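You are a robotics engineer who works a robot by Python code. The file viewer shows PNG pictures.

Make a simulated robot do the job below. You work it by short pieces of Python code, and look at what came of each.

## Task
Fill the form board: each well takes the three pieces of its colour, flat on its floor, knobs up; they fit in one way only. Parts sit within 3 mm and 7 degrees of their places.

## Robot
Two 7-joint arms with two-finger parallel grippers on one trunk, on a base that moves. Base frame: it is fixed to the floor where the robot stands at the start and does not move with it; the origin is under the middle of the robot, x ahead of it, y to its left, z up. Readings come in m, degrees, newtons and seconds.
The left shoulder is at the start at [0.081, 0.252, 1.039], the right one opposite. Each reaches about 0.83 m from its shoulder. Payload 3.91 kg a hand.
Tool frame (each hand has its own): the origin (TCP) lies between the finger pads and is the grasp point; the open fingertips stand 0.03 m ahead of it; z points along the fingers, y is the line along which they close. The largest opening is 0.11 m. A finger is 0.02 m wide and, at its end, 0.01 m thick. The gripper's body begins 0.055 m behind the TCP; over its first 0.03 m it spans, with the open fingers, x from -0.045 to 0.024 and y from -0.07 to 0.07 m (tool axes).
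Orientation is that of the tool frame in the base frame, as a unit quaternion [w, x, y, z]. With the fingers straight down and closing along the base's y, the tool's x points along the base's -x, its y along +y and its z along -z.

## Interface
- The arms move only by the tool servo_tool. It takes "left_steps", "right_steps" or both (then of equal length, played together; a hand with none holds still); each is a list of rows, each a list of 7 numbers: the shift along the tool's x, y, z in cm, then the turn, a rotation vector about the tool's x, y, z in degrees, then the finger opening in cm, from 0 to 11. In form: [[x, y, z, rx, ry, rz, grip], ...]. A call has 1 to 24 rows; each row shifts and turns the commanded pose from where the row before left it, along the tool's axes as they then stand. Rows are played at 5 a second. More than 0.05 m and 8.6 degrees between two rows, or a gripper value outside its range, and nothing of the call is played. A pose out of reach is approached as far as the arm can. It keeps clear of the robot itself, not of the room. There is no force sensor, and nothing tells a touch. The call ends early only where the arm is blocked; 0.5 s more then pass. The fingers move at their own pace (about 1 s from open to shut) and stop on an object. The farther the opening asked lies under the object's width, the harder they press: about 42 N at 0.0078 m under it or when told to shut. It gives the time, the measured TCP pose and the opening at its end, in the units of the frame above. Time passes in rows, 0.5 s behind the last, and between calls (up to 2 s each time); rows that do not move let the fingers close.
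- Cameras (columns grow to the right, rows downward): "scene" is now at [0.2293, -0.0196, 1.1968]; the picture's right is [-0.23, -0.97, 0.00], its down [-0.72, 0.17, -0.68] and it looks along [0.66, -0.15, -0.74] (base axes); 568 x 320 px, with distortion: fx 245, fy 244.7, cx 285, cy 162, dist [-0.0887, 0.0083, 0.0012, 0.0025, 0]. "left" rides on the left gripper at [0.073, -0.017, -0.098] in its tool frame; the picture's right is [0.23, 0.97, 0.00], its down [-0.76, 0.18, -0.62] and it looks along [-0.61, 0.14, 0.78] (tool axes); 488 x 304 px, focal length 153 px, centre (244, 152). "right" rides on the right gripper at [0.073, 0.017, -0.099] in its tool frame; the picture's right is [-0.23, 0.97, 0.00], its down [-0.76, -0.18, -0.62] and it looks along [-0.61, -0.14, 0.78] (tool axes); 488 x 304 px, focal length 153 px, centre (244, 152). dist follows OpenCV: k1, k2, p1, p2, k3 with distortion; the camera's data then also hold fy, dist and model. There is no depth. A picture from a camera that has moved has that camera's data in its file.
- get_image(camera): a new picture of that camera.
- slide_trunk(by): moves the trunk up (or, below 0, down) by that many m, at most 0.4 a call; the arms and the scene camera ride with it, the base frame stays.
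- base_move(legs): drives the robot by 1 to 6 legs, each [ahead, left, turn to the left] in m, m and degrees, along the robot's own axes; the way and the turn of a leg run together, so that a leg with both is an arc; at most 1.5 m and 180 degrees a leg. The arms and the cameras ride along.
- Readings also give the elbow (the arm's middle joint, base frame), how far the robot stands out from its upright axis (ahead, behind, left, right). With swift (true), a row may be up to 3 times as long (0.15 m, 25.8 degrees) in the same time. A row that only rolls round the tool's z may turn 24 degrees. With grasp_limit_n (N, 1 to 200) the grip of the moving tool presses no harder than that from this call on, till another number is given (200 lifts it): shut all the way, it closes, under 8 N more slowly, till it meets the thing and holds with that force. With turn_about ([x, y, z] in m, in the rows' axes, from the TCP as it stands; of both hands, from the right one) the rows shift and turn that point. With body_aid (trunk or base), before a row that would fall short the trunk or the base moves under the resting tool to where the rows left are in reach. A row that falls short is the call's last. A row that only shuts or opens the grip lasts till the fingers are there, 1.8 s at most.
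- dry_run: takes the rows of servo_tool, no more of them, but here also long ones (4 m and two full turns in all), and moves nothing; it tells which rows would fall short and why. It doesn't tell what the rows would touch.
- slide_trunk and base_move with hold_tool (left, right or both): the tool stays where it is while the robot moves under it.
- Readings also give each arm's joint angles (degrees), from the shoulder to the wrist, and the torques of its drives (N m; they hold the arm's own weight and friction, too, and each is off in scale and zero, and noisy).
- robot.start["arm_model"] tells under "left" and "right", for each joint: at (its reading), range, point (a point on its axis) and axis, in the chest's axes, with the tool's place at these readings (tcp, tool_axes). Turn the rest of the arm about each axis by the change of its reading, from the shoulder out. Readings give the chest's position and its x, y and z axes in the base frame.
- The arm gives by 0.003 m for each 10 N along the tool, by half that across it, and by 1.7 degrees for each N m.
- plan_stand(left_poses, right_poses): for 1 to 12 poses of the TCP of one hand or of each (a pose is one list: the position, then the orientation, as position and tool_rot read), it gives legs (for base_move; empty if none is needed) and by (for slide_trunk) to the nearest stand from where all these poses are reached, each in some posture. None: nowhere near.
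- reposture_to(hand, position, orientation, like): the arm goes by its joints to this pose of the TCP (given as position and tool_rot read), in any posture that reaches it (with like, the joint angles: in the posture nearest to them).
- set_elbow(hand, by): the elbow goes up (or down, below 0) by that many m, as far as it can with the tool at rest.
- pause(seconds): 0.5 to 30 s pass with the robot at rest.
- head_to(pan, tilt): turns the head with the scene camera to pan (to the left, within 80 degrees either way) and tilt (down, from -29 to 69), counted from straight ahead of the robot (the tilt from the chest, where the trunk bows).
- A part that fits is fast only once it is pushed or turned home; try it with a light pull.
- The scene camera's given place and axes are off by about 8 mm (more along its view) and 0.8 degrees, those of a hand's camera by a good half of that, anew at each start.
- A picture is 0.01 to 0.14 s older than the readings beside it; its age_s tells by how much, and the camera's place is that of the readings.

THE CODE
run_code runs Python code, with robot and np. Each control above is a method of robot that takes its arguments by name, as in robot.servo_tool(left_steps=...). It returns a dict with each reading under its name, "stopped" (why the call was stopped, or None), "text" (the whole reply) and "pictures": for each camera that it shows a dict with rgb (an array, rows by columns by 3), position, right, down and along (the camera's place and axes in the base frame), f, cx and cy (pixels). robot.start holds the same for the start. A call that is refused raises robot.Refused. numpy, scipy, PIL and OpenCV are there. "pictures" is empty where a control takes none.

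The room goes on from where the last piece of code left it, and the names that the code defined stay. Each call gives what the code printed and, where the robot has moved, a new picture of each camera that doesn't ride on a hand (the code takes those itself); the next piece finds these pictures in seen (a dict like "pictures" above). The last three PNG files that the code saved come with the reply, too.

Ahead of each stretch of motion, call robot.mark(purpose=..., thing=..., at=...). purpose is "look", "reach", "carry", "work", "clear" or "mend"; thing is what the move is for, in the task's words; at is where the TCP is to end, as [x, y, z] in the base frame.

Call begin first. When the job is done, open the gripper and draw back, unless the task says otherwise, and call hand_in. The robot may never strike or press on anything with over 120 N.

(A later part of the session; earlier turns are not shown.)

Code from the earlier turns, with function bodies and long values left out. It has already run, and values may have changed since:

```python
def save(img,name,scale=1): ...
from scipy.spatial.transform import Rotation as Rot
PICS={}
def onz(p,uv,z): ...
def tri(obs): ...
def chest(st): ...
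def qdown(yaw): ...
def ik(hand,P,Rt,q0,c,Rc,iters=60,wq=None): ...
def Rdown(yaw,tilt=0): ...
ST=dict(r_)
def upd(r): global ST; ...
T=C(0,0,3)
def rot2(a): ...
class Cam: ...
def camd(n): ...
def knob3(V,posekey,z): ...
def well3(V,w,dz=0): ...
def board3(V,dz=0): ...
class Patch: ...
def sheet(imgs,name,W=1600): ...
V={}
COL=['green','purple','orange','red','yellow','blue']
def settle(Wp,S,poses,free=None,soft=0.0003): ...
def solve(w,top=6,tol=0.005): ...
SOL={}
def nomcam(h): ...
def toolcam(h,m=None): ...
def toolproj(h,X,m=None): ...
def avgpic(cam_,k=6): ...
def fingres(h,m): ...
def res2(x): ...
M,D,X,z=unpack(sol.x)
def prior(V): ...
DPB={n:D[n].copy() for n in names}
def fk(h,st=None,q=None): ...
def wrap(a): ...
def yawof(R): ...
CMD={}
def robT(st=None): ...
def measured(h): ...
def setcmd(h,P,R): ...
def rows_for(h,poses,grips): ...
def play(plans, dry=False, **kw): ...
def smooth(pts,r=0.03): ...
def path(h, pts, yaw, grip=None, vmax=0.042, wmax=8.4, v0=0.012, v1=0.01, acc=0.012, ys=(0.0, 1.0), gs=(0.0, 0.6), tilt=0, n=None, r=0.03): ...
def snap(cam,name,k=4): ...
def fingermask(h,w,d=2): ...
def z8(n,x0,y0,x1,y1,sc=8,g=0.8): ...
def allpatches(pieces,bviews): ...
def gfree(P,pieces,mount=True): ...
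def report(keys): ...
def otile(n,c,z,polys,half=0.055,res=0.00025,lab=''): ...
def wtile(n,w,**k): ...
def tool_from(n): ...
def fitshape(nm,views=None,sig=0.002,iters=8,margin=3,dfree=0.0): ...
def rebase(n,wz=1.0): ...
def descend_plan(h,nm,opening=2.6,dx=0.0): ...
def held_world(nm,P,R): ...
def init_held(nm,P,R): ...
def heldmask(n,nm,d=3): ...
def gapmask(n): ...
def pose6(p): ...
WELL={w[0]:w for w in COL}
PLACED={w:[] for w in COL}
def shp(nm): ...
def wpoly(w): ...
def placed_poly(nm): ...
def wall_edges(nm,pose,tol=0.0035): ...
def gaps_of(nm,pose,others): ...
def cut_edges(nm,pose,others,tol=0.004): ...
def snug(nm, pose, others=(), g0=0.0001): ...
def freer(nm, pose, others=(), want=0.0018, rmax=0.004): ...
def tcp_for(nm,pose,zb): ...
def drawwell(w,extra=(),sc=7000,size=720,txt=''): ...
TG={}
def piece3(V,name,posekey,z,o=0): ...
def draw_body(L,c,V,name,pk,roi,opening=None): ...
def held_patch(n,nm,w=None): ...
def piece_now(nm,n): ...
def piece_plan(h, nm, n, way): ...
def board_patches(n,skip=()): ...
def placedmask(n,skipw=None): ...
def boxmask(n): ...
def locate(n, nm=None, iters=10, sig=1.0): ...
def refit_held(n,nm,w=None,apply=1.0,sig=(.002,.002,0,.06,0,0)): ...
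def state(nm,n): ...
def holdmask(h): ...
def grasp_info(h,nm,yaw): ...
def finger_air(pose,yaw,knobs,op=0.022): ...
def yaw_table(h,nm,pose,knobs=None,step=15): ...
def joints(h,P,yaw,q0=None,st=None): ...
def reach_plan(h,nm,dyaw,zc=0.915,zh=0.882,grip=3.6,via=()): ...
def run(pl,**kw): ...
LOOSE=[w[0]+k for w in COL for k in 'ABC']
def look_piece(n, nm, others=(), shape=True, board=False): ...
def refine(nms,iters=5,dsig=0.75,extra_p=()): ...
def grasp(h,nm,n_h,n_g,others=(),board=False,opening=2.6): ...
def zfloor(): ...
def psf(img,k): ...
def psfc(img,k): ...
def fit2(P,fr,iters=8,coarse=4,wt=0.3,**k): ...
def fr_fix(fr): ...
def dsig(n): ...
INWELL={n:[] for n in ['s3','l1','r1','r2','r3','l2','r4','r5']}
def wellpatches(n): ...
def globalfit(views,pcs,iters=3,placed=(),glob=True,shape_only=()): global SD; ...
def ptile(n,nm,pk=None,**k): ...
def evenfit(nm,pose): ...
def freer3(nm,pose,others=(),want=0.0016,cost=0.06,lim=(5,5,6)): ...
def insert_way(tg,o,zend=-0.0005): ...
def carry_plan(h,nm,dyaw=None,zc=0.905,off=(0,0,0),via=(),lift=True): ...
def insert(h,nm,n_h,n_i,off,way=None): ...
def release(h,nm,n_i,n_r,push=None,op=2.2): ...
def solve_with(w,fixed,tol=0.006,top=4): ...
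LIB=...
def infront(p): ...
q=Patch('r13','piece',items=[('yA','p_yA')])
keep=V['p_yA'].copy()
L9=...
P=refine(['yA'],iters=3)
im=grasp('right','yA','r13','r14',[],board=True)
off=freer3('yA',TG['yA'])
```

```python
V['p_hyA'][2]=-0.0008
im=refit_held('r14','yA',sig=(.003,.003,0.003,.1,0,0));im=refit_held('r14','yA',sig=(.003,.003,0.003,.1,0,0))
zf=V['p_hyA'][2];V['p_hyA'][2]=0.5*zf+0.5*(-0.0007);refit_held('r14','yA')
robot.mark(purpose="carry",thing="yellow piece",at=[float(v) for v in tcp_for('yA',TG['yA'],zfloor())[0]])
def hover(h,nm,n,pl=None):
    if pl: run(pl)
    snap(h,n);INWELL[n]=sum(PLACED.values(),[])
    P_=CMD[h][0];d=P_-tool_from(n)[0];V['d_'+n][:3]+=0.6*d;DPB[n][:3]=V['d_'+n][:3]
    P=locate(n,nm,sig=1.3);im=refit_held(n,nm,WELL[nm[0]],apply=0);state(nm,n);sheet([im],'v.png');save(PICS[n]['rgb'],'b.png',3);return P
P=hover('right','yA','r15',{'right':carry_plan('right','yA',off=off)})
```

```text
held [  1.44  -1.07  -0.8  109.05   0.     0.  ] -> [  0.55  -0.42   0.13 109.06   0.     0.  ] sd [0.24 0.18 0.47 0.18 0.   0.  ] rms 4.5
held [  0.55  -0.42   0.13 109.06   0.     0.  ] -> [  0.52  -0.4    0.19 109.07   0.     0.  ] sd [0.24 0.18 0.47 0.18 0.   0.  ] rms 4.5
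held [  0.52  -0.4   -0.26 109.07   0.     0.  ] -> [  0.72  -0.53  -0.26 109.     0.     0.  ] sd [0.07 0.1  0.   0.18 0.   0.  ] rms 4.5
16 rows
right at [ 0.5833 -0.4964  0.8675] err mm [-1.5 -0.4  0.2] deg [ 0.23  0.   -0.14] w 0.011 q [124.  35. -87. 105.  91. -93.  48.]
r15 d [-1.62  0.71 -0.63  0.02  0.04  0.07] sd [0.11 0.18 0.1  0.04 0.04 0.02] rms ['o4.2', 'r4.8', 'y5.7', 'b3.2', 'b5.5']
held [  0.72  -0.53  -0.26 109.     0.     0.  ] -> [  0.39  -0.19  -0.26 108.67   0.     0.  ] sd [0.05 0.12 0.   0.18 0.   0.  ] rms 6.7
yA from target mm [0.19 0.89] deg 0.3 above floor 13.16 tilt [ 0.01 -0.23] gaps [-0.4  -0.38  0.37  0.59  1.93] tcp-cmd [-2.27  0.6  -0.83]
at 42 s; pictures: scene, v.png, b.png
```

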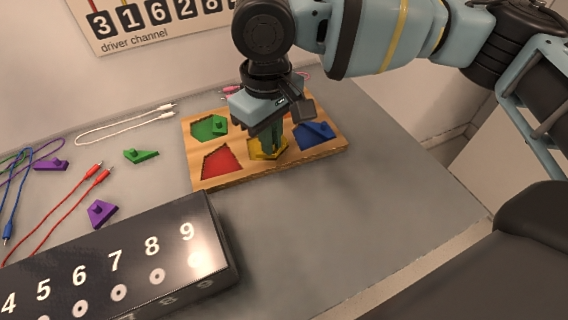

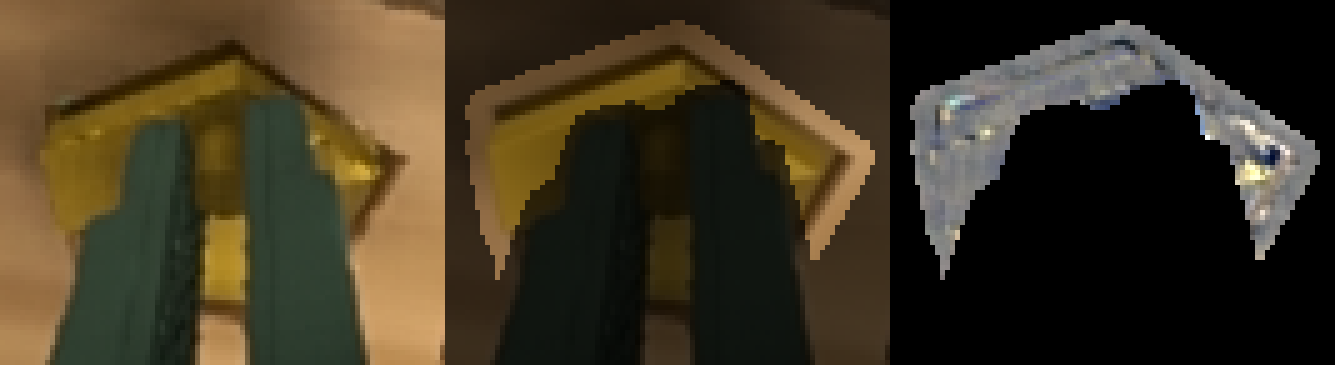

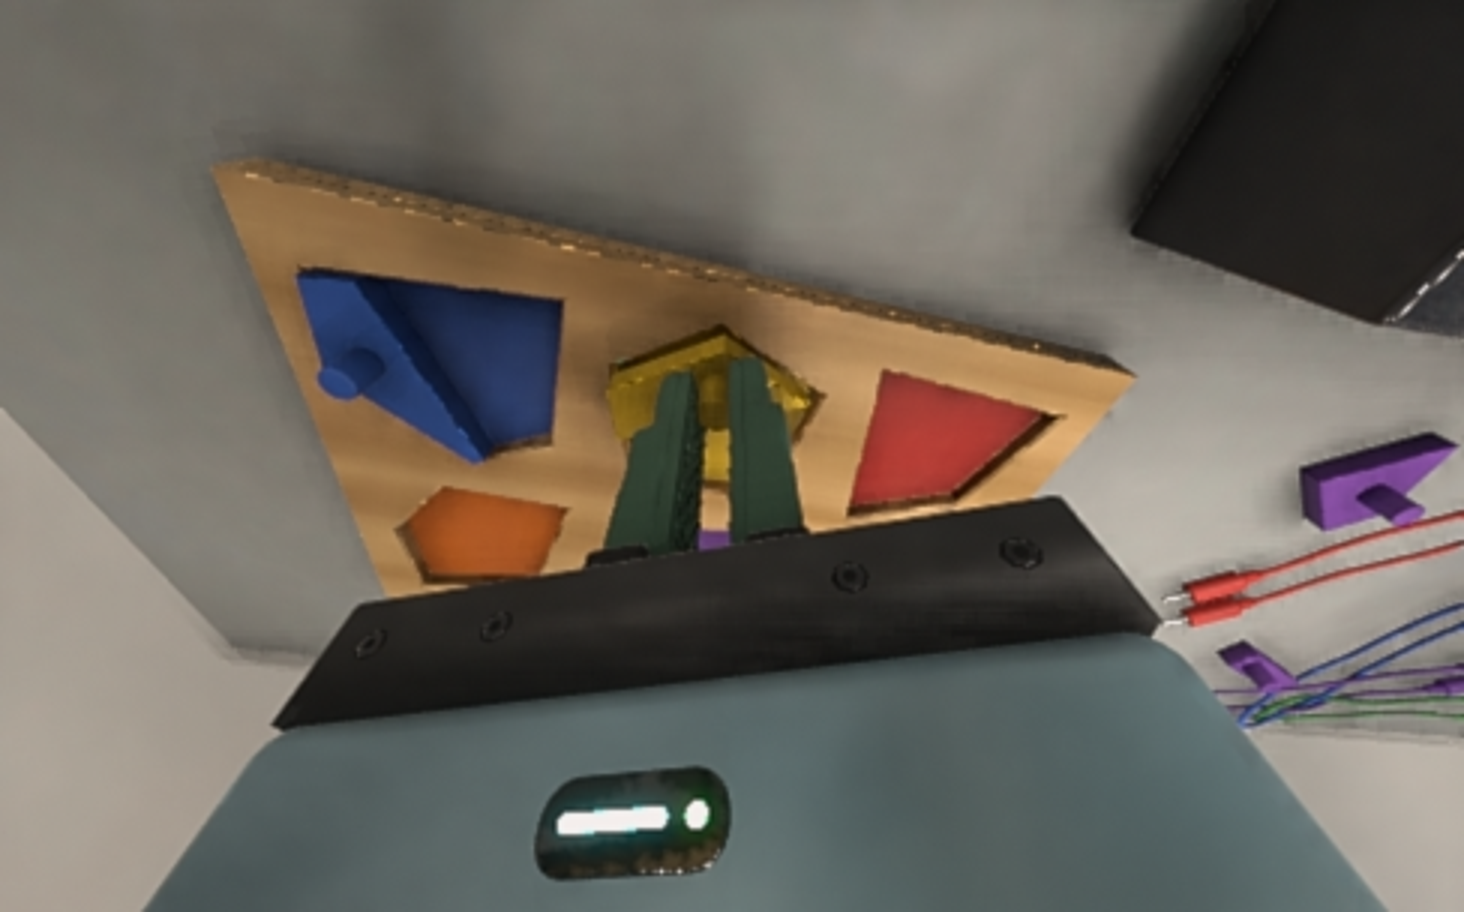

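```python
def insert_way(tg,o,zend=-0.0008,over=0.0006):
    if np.linalg.norm(o*[1,1,0.03])<3e-4 or over is None: return [(tg+o,0.0125),(tg+o,0.0095),(tg+o,0.0065),(tg+o,0.0035),(tg+o,0.001),(tg+o,zend)]
    u=np.r_[o[:2]/np.linalg.norm(o[:2]),0]*over
    return [(tg+o,0.0105),(tg+o,0.0062),(tg+o,0.0025),(tg+o*0.55,0.0005),(tg+o*0.1,0.0),(tg-u,zend)]
V['p_hyA'][:2]=[0.00055,-0.00036];V['p_hyA'][3]=np.radians(108.85)
p_,z_=insert('right','yA','r15','r16',off)
if z_<0.002 and np.linalg.norm(p_[:2]-TG['yA'][:2])<0.0008:
    robot.mark(purpose="clear",thing="yellow piece",at=[float(TG['yA'][0]),float(TG['yA'][1]),0.91]);release('right','yA','r16','r17')
```

```text
right at [ 0.5833 -0.497   0.8542] err mm [-0.9  0.1  0.8] deg [-0.    0.23  0.13] w 0.011 q [123.  35. -87. 105.  90. -92.  48.]
r16 d [ 0.74 -0.67  1.42 -0.03 -0.02  0.06] sd [0.09 0.15 0.09 0.03 0.04 0.02] rms ['o3.2', 'r5.0', 'y5.0', 'b3.4', 'b5.9']
held [  0.55  -0.36  -0.26 108.85   0.     0.  ] -> [  0.74  -0.32  -0.26 109.06   0.     0.  ] sd [0.08 0.12 0.   0.2  0.   0.  ] rms 5.9
yA from target mm [ 0.09 -0.92] deg 0.24 above floor 0.66 tilt [0.15 0.11] gaps [0.04 0.12 0.21 0.3  0.87] tcp-cmd [-1.47 -0.04  0.63]
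at 43 s; pictures: scene, v.png
```

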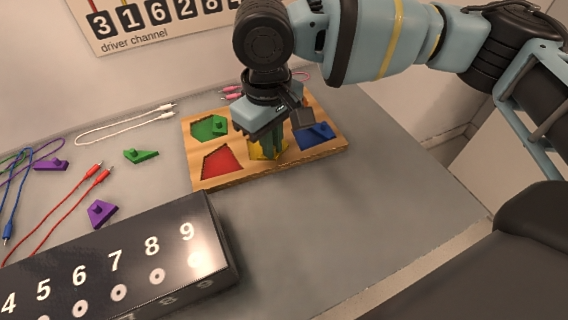

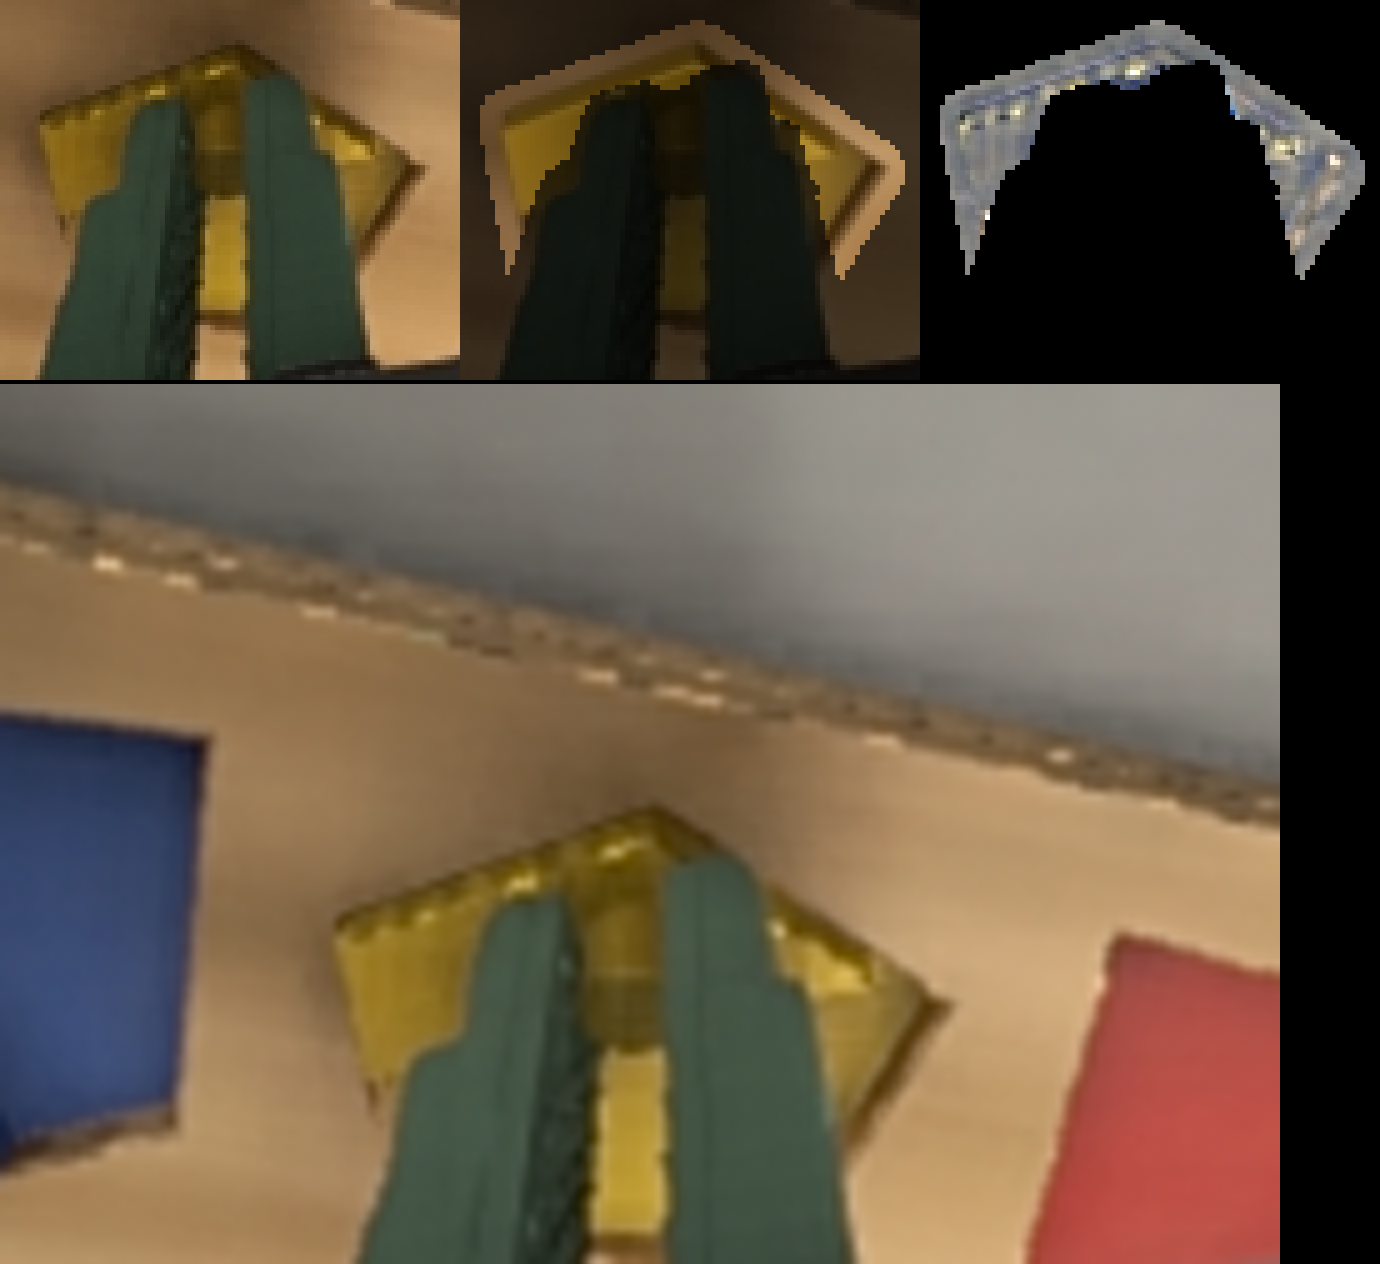

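```python
robot.mark(purpose="clear",thing="yellow piece",at=[float(TG['yA'][0]),float(TG['yA'][1]),0.91]);release('right','yA','r16','r17')
HD=np.radians(-21.9);Rt2=rot2(HD)
def uv(p): return np.array(p[:2])@Rt2
def xy(u,v): return Rt2@np.array([u,v])
def ask(**k):
    a=robot.plan_stand(**k)
    if a['legs'] is None: return None
    x,y,h=ST['robot x, y, heading'];p=np.array([x,y])
    for l in a['legs']: p=p+rot2(np.radians(h))@np.array(l[:2]);h+=l[2]
    return 'u %.3f v %.3f phi %.0f by %s'%(*uv(p),h+21.9,a['by'])
print('now',uv(ST['robot x, y, heading']),'table edge',uv(X[('T','cornerR')]),uv(X[('T','cornerL')]),uv(X[('T','cornerFR')]))
for nm in LOOSE:
    P_=[*V['p_'+nm][:2],0.86];print(nm,uv(P_).round(3),'L:',ask(left_poses=[P_+qdown(0)]),'| R:',ask(right_poses=[P_+qdown(0)]))
for w in COL:
    P_=[*wpoly(w).mean(0),0.87];print(w,uv(P_).round(3),'L:',ask(left_poses=[P_+qdown(0)]),'| R:',ask(right_poses=[P_+qdown(0)]))
```

```text
right at [ 0.5826 -0.4977  0.8531] err mm [-1.6 -0.6 -0.3] deg [-0.    0.23  0.13] w 0.0218 q [123.  35. -88. 105.  90. -92.  48.]
r17 d [-0.47  0.13 -1.09 -0.06 -0.03  0.02] sd [0.08 0.14 0.08 0.03 0.03 0.02] rms ['o3.7', 'r4.6', 'y6.9', 'b3.4', 'b5.8']
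let go: moved [-0.58  0.39  0.   -0.07  0.    0.  ] from target [-0.49 -0.53] 0.16 gaps [-0.48 -0.36  0.18  0.29  0.35  0.56] tcp moved [-0.42  0.06 -1.03]
now [ 0.2202 -0.1053] table edge [ 0.4595 -0.5325] [0.4652 0.4836] [ 1.0031 -0.5381]
gB [0.85  0.003] L: u 0.295 v -0.105 phi 0 by 0.0 | R: u 0.370 v -0.030 phi 0 by 0.0
gC [0.559 0.793] L: u 0.370 v 0.045 phi 0 by 0.0 | R: u 0.145 v 0.345 phi 60 by 0.0
pA [0.746 0.074] L: u 0.220 v -0.105 phi 0 by 0.0 | R: u 0.295 v -0.030 phi 0 by 0.0
pB [0.902 0.163] L: u 0.295 v -0.105 phi 0 by -0.1 | R: u 0.370 v 0.195 phi 0 by 0.0
pC [0.773 0.991] L: u 0.445 v 0.195 phi 0 by 0.1 | R: None
oA [0.813 0.37 ] L: u 0.295 v -0.105 phi 0 by 0.0 | R: u 0.370 v 0.195 phi 15 by 0.1
oB [0.603 0.468] L: u 0.220 v -0.105 phi 0 by 0.0 | R: u 0.220 v 0.270 phi 15 by 0.0
oC [0.591 0.661] L: u 0.295 v -0.030 phi 0 by 0.0 | R: u 0.220 v 0.270 phi 60 by 0.0
rA [0.717 0.433] L: u 0.220 v -0.105 phi 0 by 0.0 | R: u 0.220 v 0.195 phi 30 by 0.0
rB [0.546 0.904] L: u 0.295 v 0.195 phi 0 by 0.0 | R: u 0.145 v 0.345 phi 90 by 0.0
rC [0.922 0.667] L: u 0.370 v 0.195 phi 0 by 0.0 | R: u 0.220 v 0.270 phi 90 by 0.0
yB [0.858 0.496] L: u 0.370 v -0.030 phi 0 by 0.0 | R: u 0.220 v 0.195 phi 60 by 0.0
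yC [0.91  0.839] L: u 0.445 v 0.195 phi 0 by 0.1 | R: None
bB [0.815 0.634] L: u 0.370 v 0.045 phi 0 by 0.0 | R: u 0.220 v 0.195 phi 90 by 0.0
bC [0.812 0.814] L: u 0.370 v 0.195 phi 0 by 0.0 | R: u 0.220 v 0.270 phi 90 by -0.1
green [ 0.852 -0.151] L: u 0.370 v -0.105 phi 0 by 0.0 | R: u 0.295 v -0.105 phi 0 by 0.0
purple [ 0.847 -0.247] L: u 0.295 v -0.180 phi -15 by 0.0 | R: u 0.295 v -0.105 phi 0 by 0.0
orange [ 0.839 -0.346] L: u 0.295 v -0.180 phi -30 by 0.0 | R: u 0.295 v -0.105 phi 0 by 0.0
red [ 0.754 -0.147] L: u 0.220 v -0.180 phi 0 by 0.0 | R: u 0.220 v -0.105 phi 0 by 0.0
yellow [ 0.75  -0.242] L: u 0.295 v -0.180 phi 0 by 0.0 | R: u 0.220 v -0.105 phi 0 by 0.0
blue [ 0.746 -0.337] L: u 0.370 v -0.180 phi 0 by 0.0 | R: u 0.220 v -0.105 phi 0 by 0.0
at 44 s; pictures: scene, v.png
```

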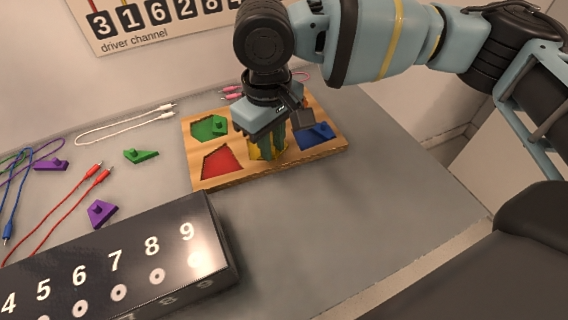

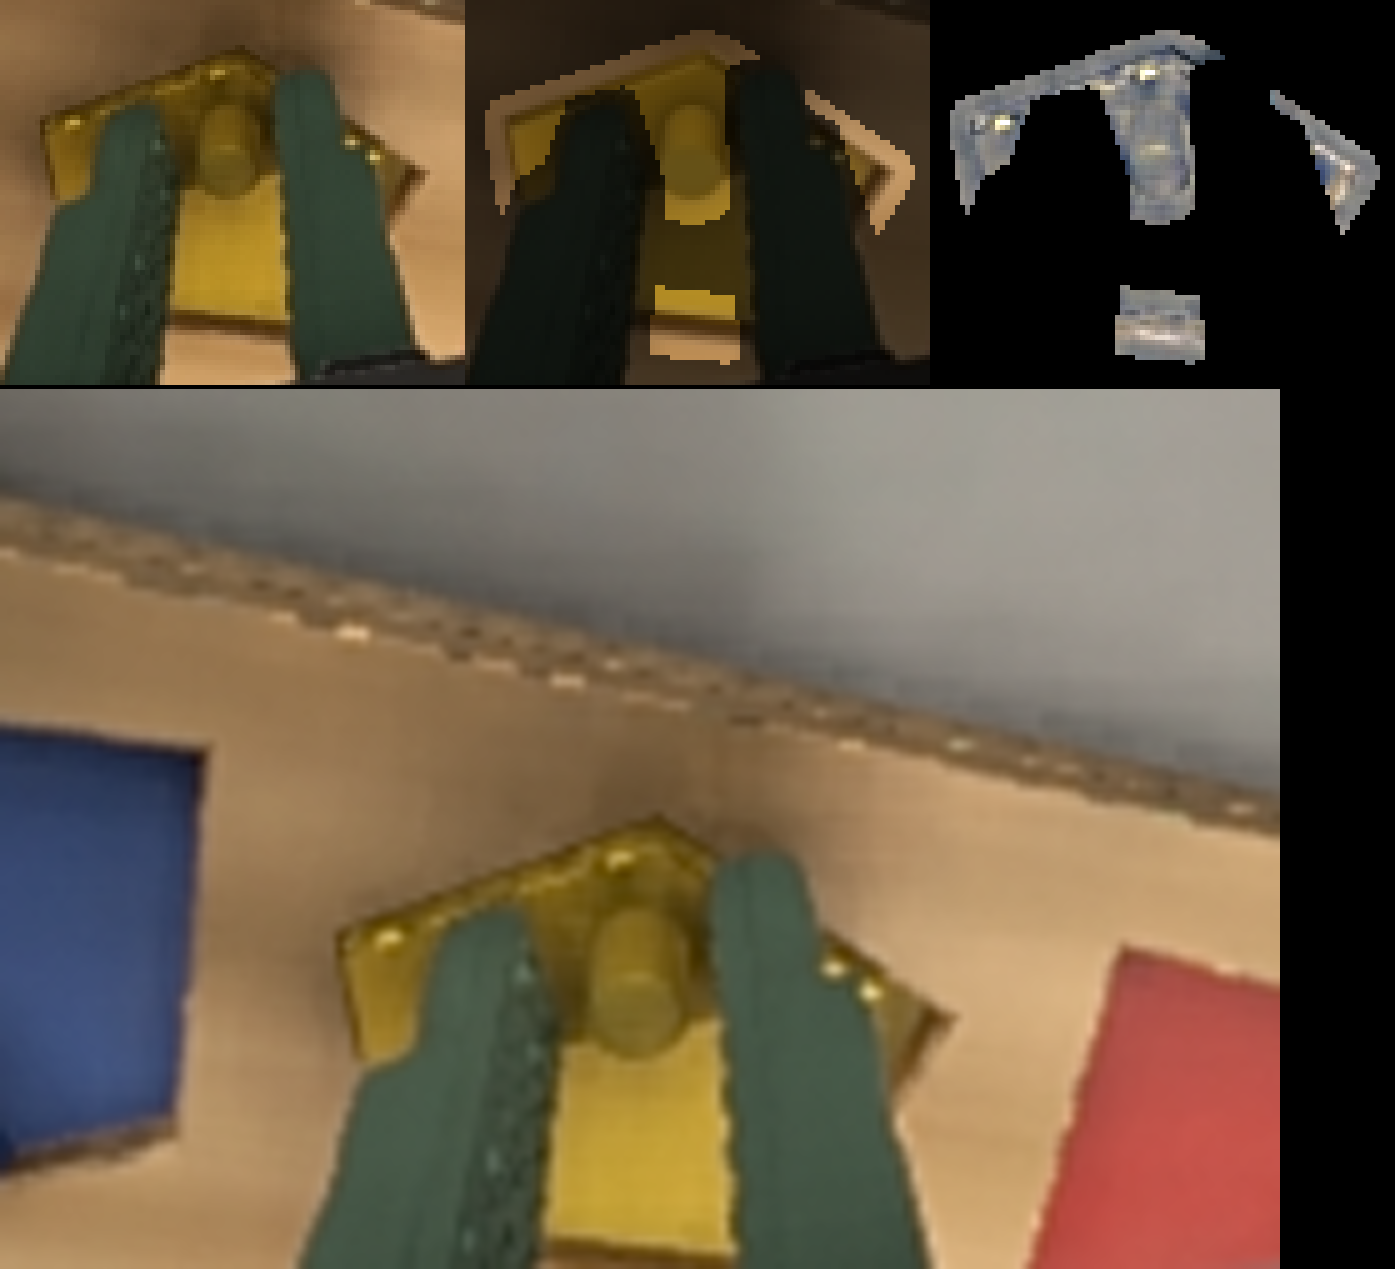

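```python
ZF=0.012
for o in ['gA','bA','yA']: V['p_w'+o][2]=ZF
def stand(u,v,phi=0):
    p=xy(u,v);Rz=Rot.from_euler('z',-21.9+phi,degrees=True).as_matrix();c0,Rc0=chest(robot.start)
    return {'chest position':np.r_[p,0]+Rz@[0.066,0,1.052],'chest axes':(Rz@Rc0).T,'robot x, y, heading':[p[0],p[1],-21.9+phi]}
def q7at0(h,P,st,flip):
    c,Rc=chest(st);q0=[122,40,-88,100,90*flip,-90*flip,0];best=None
    for y in (0,90,180,270):
        q,e=ik(h,P,Rdown(y),q0,c,Rc)
        if best is None or (e,abs(q[6]))<(best[0]-1e-3,999) or (e<1e-3 and abs(q[6])<abs(best[1][6])): best=(e,q,y)
    e,q,y=best;return q.round(),round(e,3),wrap(y-q[6]*(1 if h=='left' else -1))
SOL['purple']=settle(wpoly('purple'),[shp('p'+k) for k in 'ABC'],SOL['purple'])[0]
Lst=stand(0.365,0.19);Bst=stand(0.365,-0.17)
for h,nms in [('right',['gB','pA','pB','oA','oB','rA']),('left',['gC','bB','bC','oC','rB','rC','yB','yC','pC'])]:
    for nm in nms:
        pose=SOL[WELL[nm[0]]]['ABC'.index(nm[1])];dy=wrap(np.degrees(pose[2]))
        a=q7at0(h,np.r_[V['p_'+nm][:2],0.842],Lst,1);b=q7at0(h,np.r_[pose[:2],0.854],Lst if h=='right' else Bst,1)
        good=[y for y in range(-180,180,15) if grasp_info(h,nm,y)<0.7]
        print(nm,'turn %.0f'%dy,'pick',a[0][:4],a[1],'mid yaw %.0f'%a[2],'| place',b[0][:4],b[1],'mid yaw %.0f'%b[2],'| good',good)
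```

```text
gB turn -4 pick [122.  44. -89. 112.] 0.0 mid yaw 46 | place [122.  66. -88. 117.] 0.0 mid yaw 29 | good [-180, -165, -45, -30, 105, 120, 135, 150, 165]
pA turn 146 pick [121.  36. -90. 130.] 0.0 mid yaw 71 | place [122.  76. -88. 104.] 0.0 mid yaw 6 | good [-180, -165, -135, -120, -105, -90, -75, -60, -45, -30, -15, 0, 15, 60, 75, 90, 105, 120, 135, 150, 165]
pB turn -154 pick [122.  15. -89.  87.] 0.0 mid yaw 50 | place [122.  69. -88. 101.] 0.0 mid yaw 10 | good [-180, -165, -150, -135, -120, -105, -90, -75, -60, -45, -30, -15, 0, 15, 105, 120, 135, 150, 165]
oA turn -116 pick [122. -17. -90.  68.] 0.0 mid yaw 63 | place [122.  79. -88.  88.] 0.0 mid yaw -12 | good [-180, -165, -150, -135, -120, -105, -75, -60, -45, -30, -15, 0, 15, 30, 45, 135, 150, 165]
oB turn 171 pick [122. -23. -89.  82.] 0.093 mid yaw 82 | place [122.  76. -88.  91.] 0.0 mid yaw -7 | good [-165, -150, -135, -120, -105, -90, -75, 30, 45]
rA turn -55 pick [131. -23. -99.  75.] 0.038 mid yaw 79 | place [122.  78. -88. 129.] 0.0 mid yaw 29 | good [-105, -90, -75, -60, -45, -30, 105, 120]
gC turn 91 pick [122. 129. -91. 121.] 0.0 mid yaw -14 | place [123.  17. -89.  96.] 0.0 mid yaw -100 | good [-180, -165, -150, -135, -105, -90, -75, -60, -45, -30, -15, 0, 15, 30, 45, 60, 75, 90, 105, 120, 135, 150, 165]
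bB turn 10 pick [121.  80. -88. 111.] 0.0 mid yaw -52 | place [123. -11. -89.  87.] 0.0 mid yaw -120 | good [-180, -165, -150, -135, -120, -105, -90, -60, -45, -30, -15, 0, 15, 30, 45, 165]
bC turn -17 pick [121.  85. -88.  82.] 0.0 mid yaw -19 | place [123. -14. -89.  88.] 0.0 mid yaw -124 | good [0]
oC turn -13 pick [120. 123. -90. 143.] 0.0 mid yaw -42 | place [123. -15. -89.  69.] 0.0 mid yaw -106 | good [-180, -45, -30, -15, 0, 15, 165]
rB turn -19 pick [  1. 141. -75.  96.] 0.0 mid yaw -98 | place [123.  23. -89. 124.] 0.0 mid yaw -123 | good [-165, -150, -135, -120, -105, -90, 30, 45, 60]
rC turn 170 pick [121.  64. -88.  81.] 0.0 mid yaw -39 | place [123.  15. -89. 118.] 0.0 mid yaw -126 | good [-180, -45, -30, -15, 0, 15, 135, 150, 165]
yB turn 90 pick [121.  60. -89. 111.] 0.0 mid yaw -73 | place [123.   5. -89. 107.] 0.0 mid yaw -124 | good [-180, -75, -60, -45, -30, -15, 0, 105, 120, 135, 150, 165]
yC turn 73 pick [121.  64. -88.  48.] 0.0 mid yaw -6 | place [123.   0. -89.  98.] 0.0 mid yaw -120 | good [-180, -165, -150, -135, -120, -75, -60, -45, -30, -15, 15, 30, 45, 60, 75, 90, 105, 120, 135, 150, 165]
pC turn -96 pick [121.  71. -88.  24.] 0.0 mid yaw 25 | place [123.   5. -89.  88.] 0.0 mid yaw -106 | good [-165, -45, -30, -15]
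at 44 s; pictures: none, as the robot has not moved
```

```python
for lab,ob in [('poster L',[('s0',(1038,70)),('s3',(298,173)),('l0',(232,634))]),('poster R',[('s0',(1565,122)),('s3',(953,29))]),('room corner',[('s1',(1023,78)),('l2',(1318,633)),('l1',(1385,617)),('s0',(232,180))]),('card',[('s1',(653,238)),('l0',(1212,502))])]:
    Xp,e=tri([(camd(n),T(*a)) for n,a in ob]);print(lab,Xp,uv(Xp),e)
def options(h,nm,pose,stp,stq,flip,knobs,lim=160):
    dy=wrap(np.degrees(pose[2]-V['p_'+nm][3]));P_=V['p_'+nm][:2]
    a=q7at0(h,np.r_[P_,0.842],stp,flip);b=q7at0(h,np.r_[pose[:2],0.854],stq,flip);out=[]
    for y in range(-180,180,10):
        gi=grasp_info(h,nm,y);qa=wrap(y-a[2]);ok=abs(qa)<lim
        pts=np.array([[-0.11,0.04],[-0.11,-0.04],[0.05,0.078],[0.05,-0.078],[-0.03,0.078],[-0.03,-0.078]])
        U=np.array([uv(q) for q in pts@rot2(np.radians(y)).T+P_]);air=min(1.01-U[:,0].max(),1.09-U[:,1].max())
        for d in (dy,dy-360*np.sign(dy)):
            qb=qa+d-wrap(b[2]-a[2])
            if ok and abs(qb)<lim and gi<0.72 and air>0.02 and abs(d)<230 and finger_air(pose,y+d,knobs)>0.003: out.append('%d>%d(%.2f)'%(y,y+d,gi))
    return out,a,b
Bst=stand(0.365,-0.17);Lst=stand(0.365,0.19)
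for nm in ['gB','pA','pB','oA','oB','rA','yB','oC','gC','bB','bC','rB','rC','yC','pC']:
    w=WELL[nm[0]];pose=SOL[w]['ABC'.index(nm[1])];kn=[SOL[w][i][:2] for i in range(3) if 'ABC'[i]!=nm[1]]
    for flip in (-1,1):
        o,a,b=options('left',nm,pose,Bst if nm in('gB','pA','pB','oA','oB','rA','yB','oC') else Lst,Bst,flip,kn);print(nm,flip,a[0][:4],a[1],' '.join(o))
```

```text
poster L [ 0.9451 -0.3678  0.9447] [1.0141 0.0112] [array([ 0.5, -0.6]), array([0.1, 0.4]), array([ 0.7, -0.2])]
poster R [ 0.7346 -0.8053  0.955 ] [ 0.982  -0.4732] [array([-0.1, -0.1]), array([0.1, 0.1])]
room corner [1.34   0.6084 0.7991] [1.0164 1.0643] [array([-0.2,  0.9]), array([-1.4,  0.5]), array([1.9, 0.3]), array([-0. , -0.1])]
card [0.6547 0.6736 0.8008] [0.3562 0.8692] [array([-0.1, -0.2]), array([-0.2, -0.1])]
gB -1 [122.  42. -89. 112.] 0.0 -70>-74(0.61) -60>-64(0.58) -50>-54(0.66) 70>65(0.68) 80>75(0.60) 90>85(0.53) 100>95(0.52) 110>105(0.53) 120>115(0.52) 130>125(0.52) 140>135(0.53) 150>145(0.54) 160>155(0.56) 170>165(0.69)
gB 1 [122.  42. -89. 112.] 0.0 -80>-84(0.55) -70>-74(0.61) -60>-64(0.58) -50>-54(0.66) 110>105(0.53) 120>115(0.52) 130>125(0.52) 140>135(0.53) 150>145(0.54) 160>155(0.56) 170>165(0.69)
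pA -1 [121.  62. -89. 136.] 0.0 -160>-373(0.56) -150>-363(0.55) -140>-353(0.54) -130>-343(0.54) -120>-333(0.54) -70>76(0.65) -60>86(0.54) -50>96(0.49) -40>106(0.68) -30>116(0.68) -10>136(0.70) 0>146(0.71) 10>156(0.69) 20>166(0.66) 30>176(0.64) 40>186(0.61) 50>196(0.50) 60>206(0.52) 130>-83(0.63) 140>-73(0.63) 150>-63(0.63) 160>-53(0.68)
pA 1 [121.  62. -89. 135.] 0.0 -160>-13(0.56) -150>-3(0.55) -140>6(0.54) -130>16(0.54) -120>26(0.54) -110>36(0.54) -100>46(0.54) -50>-263(0.49) -40>-253(0.68) -30>-243(0.68) -10>-223(0.70) 0>-213(0.71) 10>-203(0.69) 20>-193(0.66) 30>-183(0.64) 40>-173(0.61) 50>-163(0.50) 60>-153(0.52) 110>256(0.63) 120>266(0.63) 130>276(0.63) 140>286(0.63) 150>296(0.63) 160>306(0.68)
pB -1 [121.  57. -89.  99.] 0.0 -40>165(0.59) -30>175(0.50) -20>185(0.53)
pB 1 [121.  57. -89.  99.] 0.0 -60>-214(0.56) -50>-204(0.65) -40>-194(0.59) -30>-184(0.50) -20>-174(0.53)
oA -1 [121.  85. -88.  98.] 0.0 -180>-295(0.58) -170>-285(0.58) -160>-275(0.58) -150>-265(0.61) -140>-255(0.65) -100>-215(0.55) -90>-205(0.53) -60>-175(0.53) 120>4(0.48) 130>14(0.61) 140>24(0.62) 150>34(0.61) 160>44(0.60) 170>54(0.58)
oA 1 [121.  85. -88.  98.] 0.0 -140>-255(0.65) -100>-215(0.55) -90>-205(0.53) -60>-175(0.53) -50>-165(0.53) -40>-155(0.52) -30>-145(0.52) -20>-135(0.51) -10>-125(0.61) 0>-115(0.57) 10>-105(0.57) 20>-95(0.59) 120>4(0.48)
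oB -1 [122. 120. -91. 110.] 0.0 -170>-358(0.54) -160>-348(0.52) -150>-338(0.51) -140>-328(0.52) -130>-318(0.50) -120>-308(0.50) -110>-298(0.51) -100>-288(0.60) 10>181(0.55) 20>191(0.58)
oB 1 [122. 120. -91. 110.] 0.0 -170>1(0.54) -160>11(0.52) -150>21(0.51) -140>31(0.52) -130>41(0.50) -120>51(0.50) -110>61(0.51) 10>-178(0.55) 20>-168(0.58)
rA -1 [121. 102. -89. 104.] 0.0 -140>-195(0.57) -130>-185(0.47) -120>-175(0.46) -110>-165(0.46) -100>-155(0.46) -90>-145(0.46) 70>14(0.53) 80>24(0.46) 90>34(0.54)
rA 1 [121. 102. -89. 104.] 0.0 -140>-195(0.57) -130>-185(0.47) -120>-175(0.46) -110>-165(0.46) -100>-155(0.46) -90>-145(0.46) 70>14(0.53) 80>24(0.46) 90>34(0.54)
yB -1 [121.  74. -88.  61.] 0.0 100>190(0.50) 110>200(0.49) 120>210(0.48)
yB 1 [121.  74. -88.  61.] 0.0 -70>20(0.52) -60>30(0.51)
oC -1 [ 7. 73. 60. 54.] 0.0 -180>-192(0.47) 160>147(0.66) 170>157(0.48)
oC 1 [ 7. 73. 60. 54.] 0.0 -50>-62(0.62) -40>-52(0.51) -30>-42(0.47) -20>-32(0.46) -10>-22(0.46) 0>-12(0.46) 10>-2(0.47) 20>7(0.55)
gC -1 [122. 129. -91. 121.] 0.0 10>100(0.51) 20>110(0.68) 30>120(0.67) 40>130(0.65) 50>140(0.56) 60>150(0.55) 70>160(0.56) 80>170(0.55) 90>180(0.55) 100>190(0.55) 110>200(0.55) 120>210(0.55) 130>220(0.70) 140>230(0.59)
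gC 1 [122. 129. -91. 121.] 0.0 -170>-79(0.61) -160>-69(0.61) -150>-59(0.61) -140>-49(0.66) -130>-39(0.68) -120>-29(0.72) -110>-19(0.43) -100>-9(0.41) -90>0(0.44) -80>10(0.49) -70>20(0.55) -60>30(0.56) -50>40(0.57) -40>50(0.57)
bB -1 [121.  80. -88. 111.] 0.0 -180>-169(0.43) -170>-159(0.43) -160>-149(0.43) -30>-19(0.64) -20>-9(0.62) -10>0(0.60) 0>10(0.58) 10>20(0.46) 20>30(0.43) 30>40(0.41) 40>50(0.42) 50>60(0.41) 160>170(0.44) 170>180(0.43)
bB 1 [121.  80. -88. 111.] 0.0 -180>-169(0.43) -170>-159(0.43) -160>-149(0.43) -150>-139(0.43) -140>-129(0.45) -130>-119(0.49) -100>-89(0.60) -90>-79(0.65) -50>-39(0.67) -40>-29(0.66) -30>-19(0.64) -20>-9(0.62) -10>0(0.60) 0>10(0.58) 10>20(0.46) 20>30(0.43) 160>170(0.44) 170>180(0.43)
bC -1 [121.  85. -88.  82.] 0.0 160>143(0.72)
bC 1 [121.  85. -88.  82.] 0.0 
rB -1 [ 58. 129. -75.  96.] 0.0 -170>-188(0.67) -160>-178(0.64) -150>-168(0.57) -140>-158(0.62) -130>-148(0.55) 50>31(0.61) 60>41(0.68) 80>61(0.69) 90>71(0.70) 100>81(0.72)
rB 1 [  1. 141. -75.  96.] 0.0 -170>-188(0.67) -160>-178(0.64) -150>-168(0.57) -140>-158(0.62) -130>-148(0.55) -120>-138(0.52) -110>-128(0.49) -100>-118(0.51) -90>-108(0.56) -80>-98(0.69) 30>11(0.65) 40>21(0.62) 50>31(0.61)
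rC -1 [121.  64. -88.  81.] 0.0 -10>159(0.58)
rC 1 [121.  64. -88.  81.] 0.0 -30>-220(0.60) -20>-210(0.59) -10>-200(0.58)
yC -1 [121.  64. -88.  48.] 0.0 70>142(0.64)
yC 1 [121.  64. -88.  48.] 0.0 -110>-37(0.62) -40>32(0.52)
pC -1 [121.  71. -88.  24.] 0.0 
pC 1 [121.  71. -88.  24.] 0.0
at 44 s; pictures: none, as the robot has not moved
```

```python
print('cabinet foot',uv(onz(camd('s3'),T(1342,510),0)[0]),uv(onz(camd('r1'),T(415,335),0)[0]))
def drive(u,v,phi=0):
    x,y,h=ST['robot x, y, heading'];t0,R0=robT();dh=(-21.9+phi)-h;D=rot2(-np.radians(h))@(xy(u,v)-[x,y]);th=np.radians(dh)
    leg=rot2(-th/2)@D*((th/2)/np.sin(th/2) if abs(th)>1e-6 else 1)
    r=upd(robot.base_move(legs=[[float(leg[0]),float(leg[1]),float(dh)]]));t1,R1=robT()
    for k in CMD: P,R=CMD[k];setcmd(k,R1@R0.T@(P-t0)+t1,R1@R0.T@R)
    t=r['text'].split('\n')
    if not t[0].startswith('time_s'): print(t[0])
    print('base',uv(ST['robot x, y, heading']).round(4),round(ST['robot x, y, heading'][2]+21.9,1),'t',ST['time_s'],{k:((measured(k)[0]-CMD[k][0])*1e3).round(1) for k in CMD})
def fromrob(x,y,z): t,R=robT();return R@[x,y,0]+t+[0,0,z]
rebase('r17',wz=0.7)
park=fromrob(0.36,-0.44,0.99)
robot.mark(purpose="clear",thing="yellow piece",at=[float(v) for v in park])
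run({'right':path('right',[np.r_[CMD['right'][0][:2],0.93],park],0,r=0.03,v1=0.016)})
robot.mark(purpose="reach",thing="purple piece",at=[float(v) for v in np.r_[V['p_pB'][:2],0.8415]])
drive(0.36,-0.17)
for c,n in [('scene','s6'),('left','l4'),('right','r18')]: snap(c,n);INWELL[n]=sum(PLACED.values(),[]);save(PICS[n]['rgb'],n+'.png',3)
```

```text
cabinet foot [ 0.8083 -1.3829] [ 0.7994 -1.3591]
rebase right [-1.89  0.02 -0.41] rot [-0.11  0.15  0.17]
12 rows
right at [ 0.3347 -0.7209  0.9912] err mm [-0.2  1.4  1.2] deg [ 0.    0.   -0.04] w 0.0218 q [ 130.   89.  -69.  122.  105. -113.   14.]
base [ 0.367  -0.1639] 0.2 t 47.8 {'right': array([-7.7, -5.5, -0.1]), 'left': array([-6.2, -7.8,  0.3])}
at 48 s; pictures: scene, s6.png, l4.png, r18.png
```

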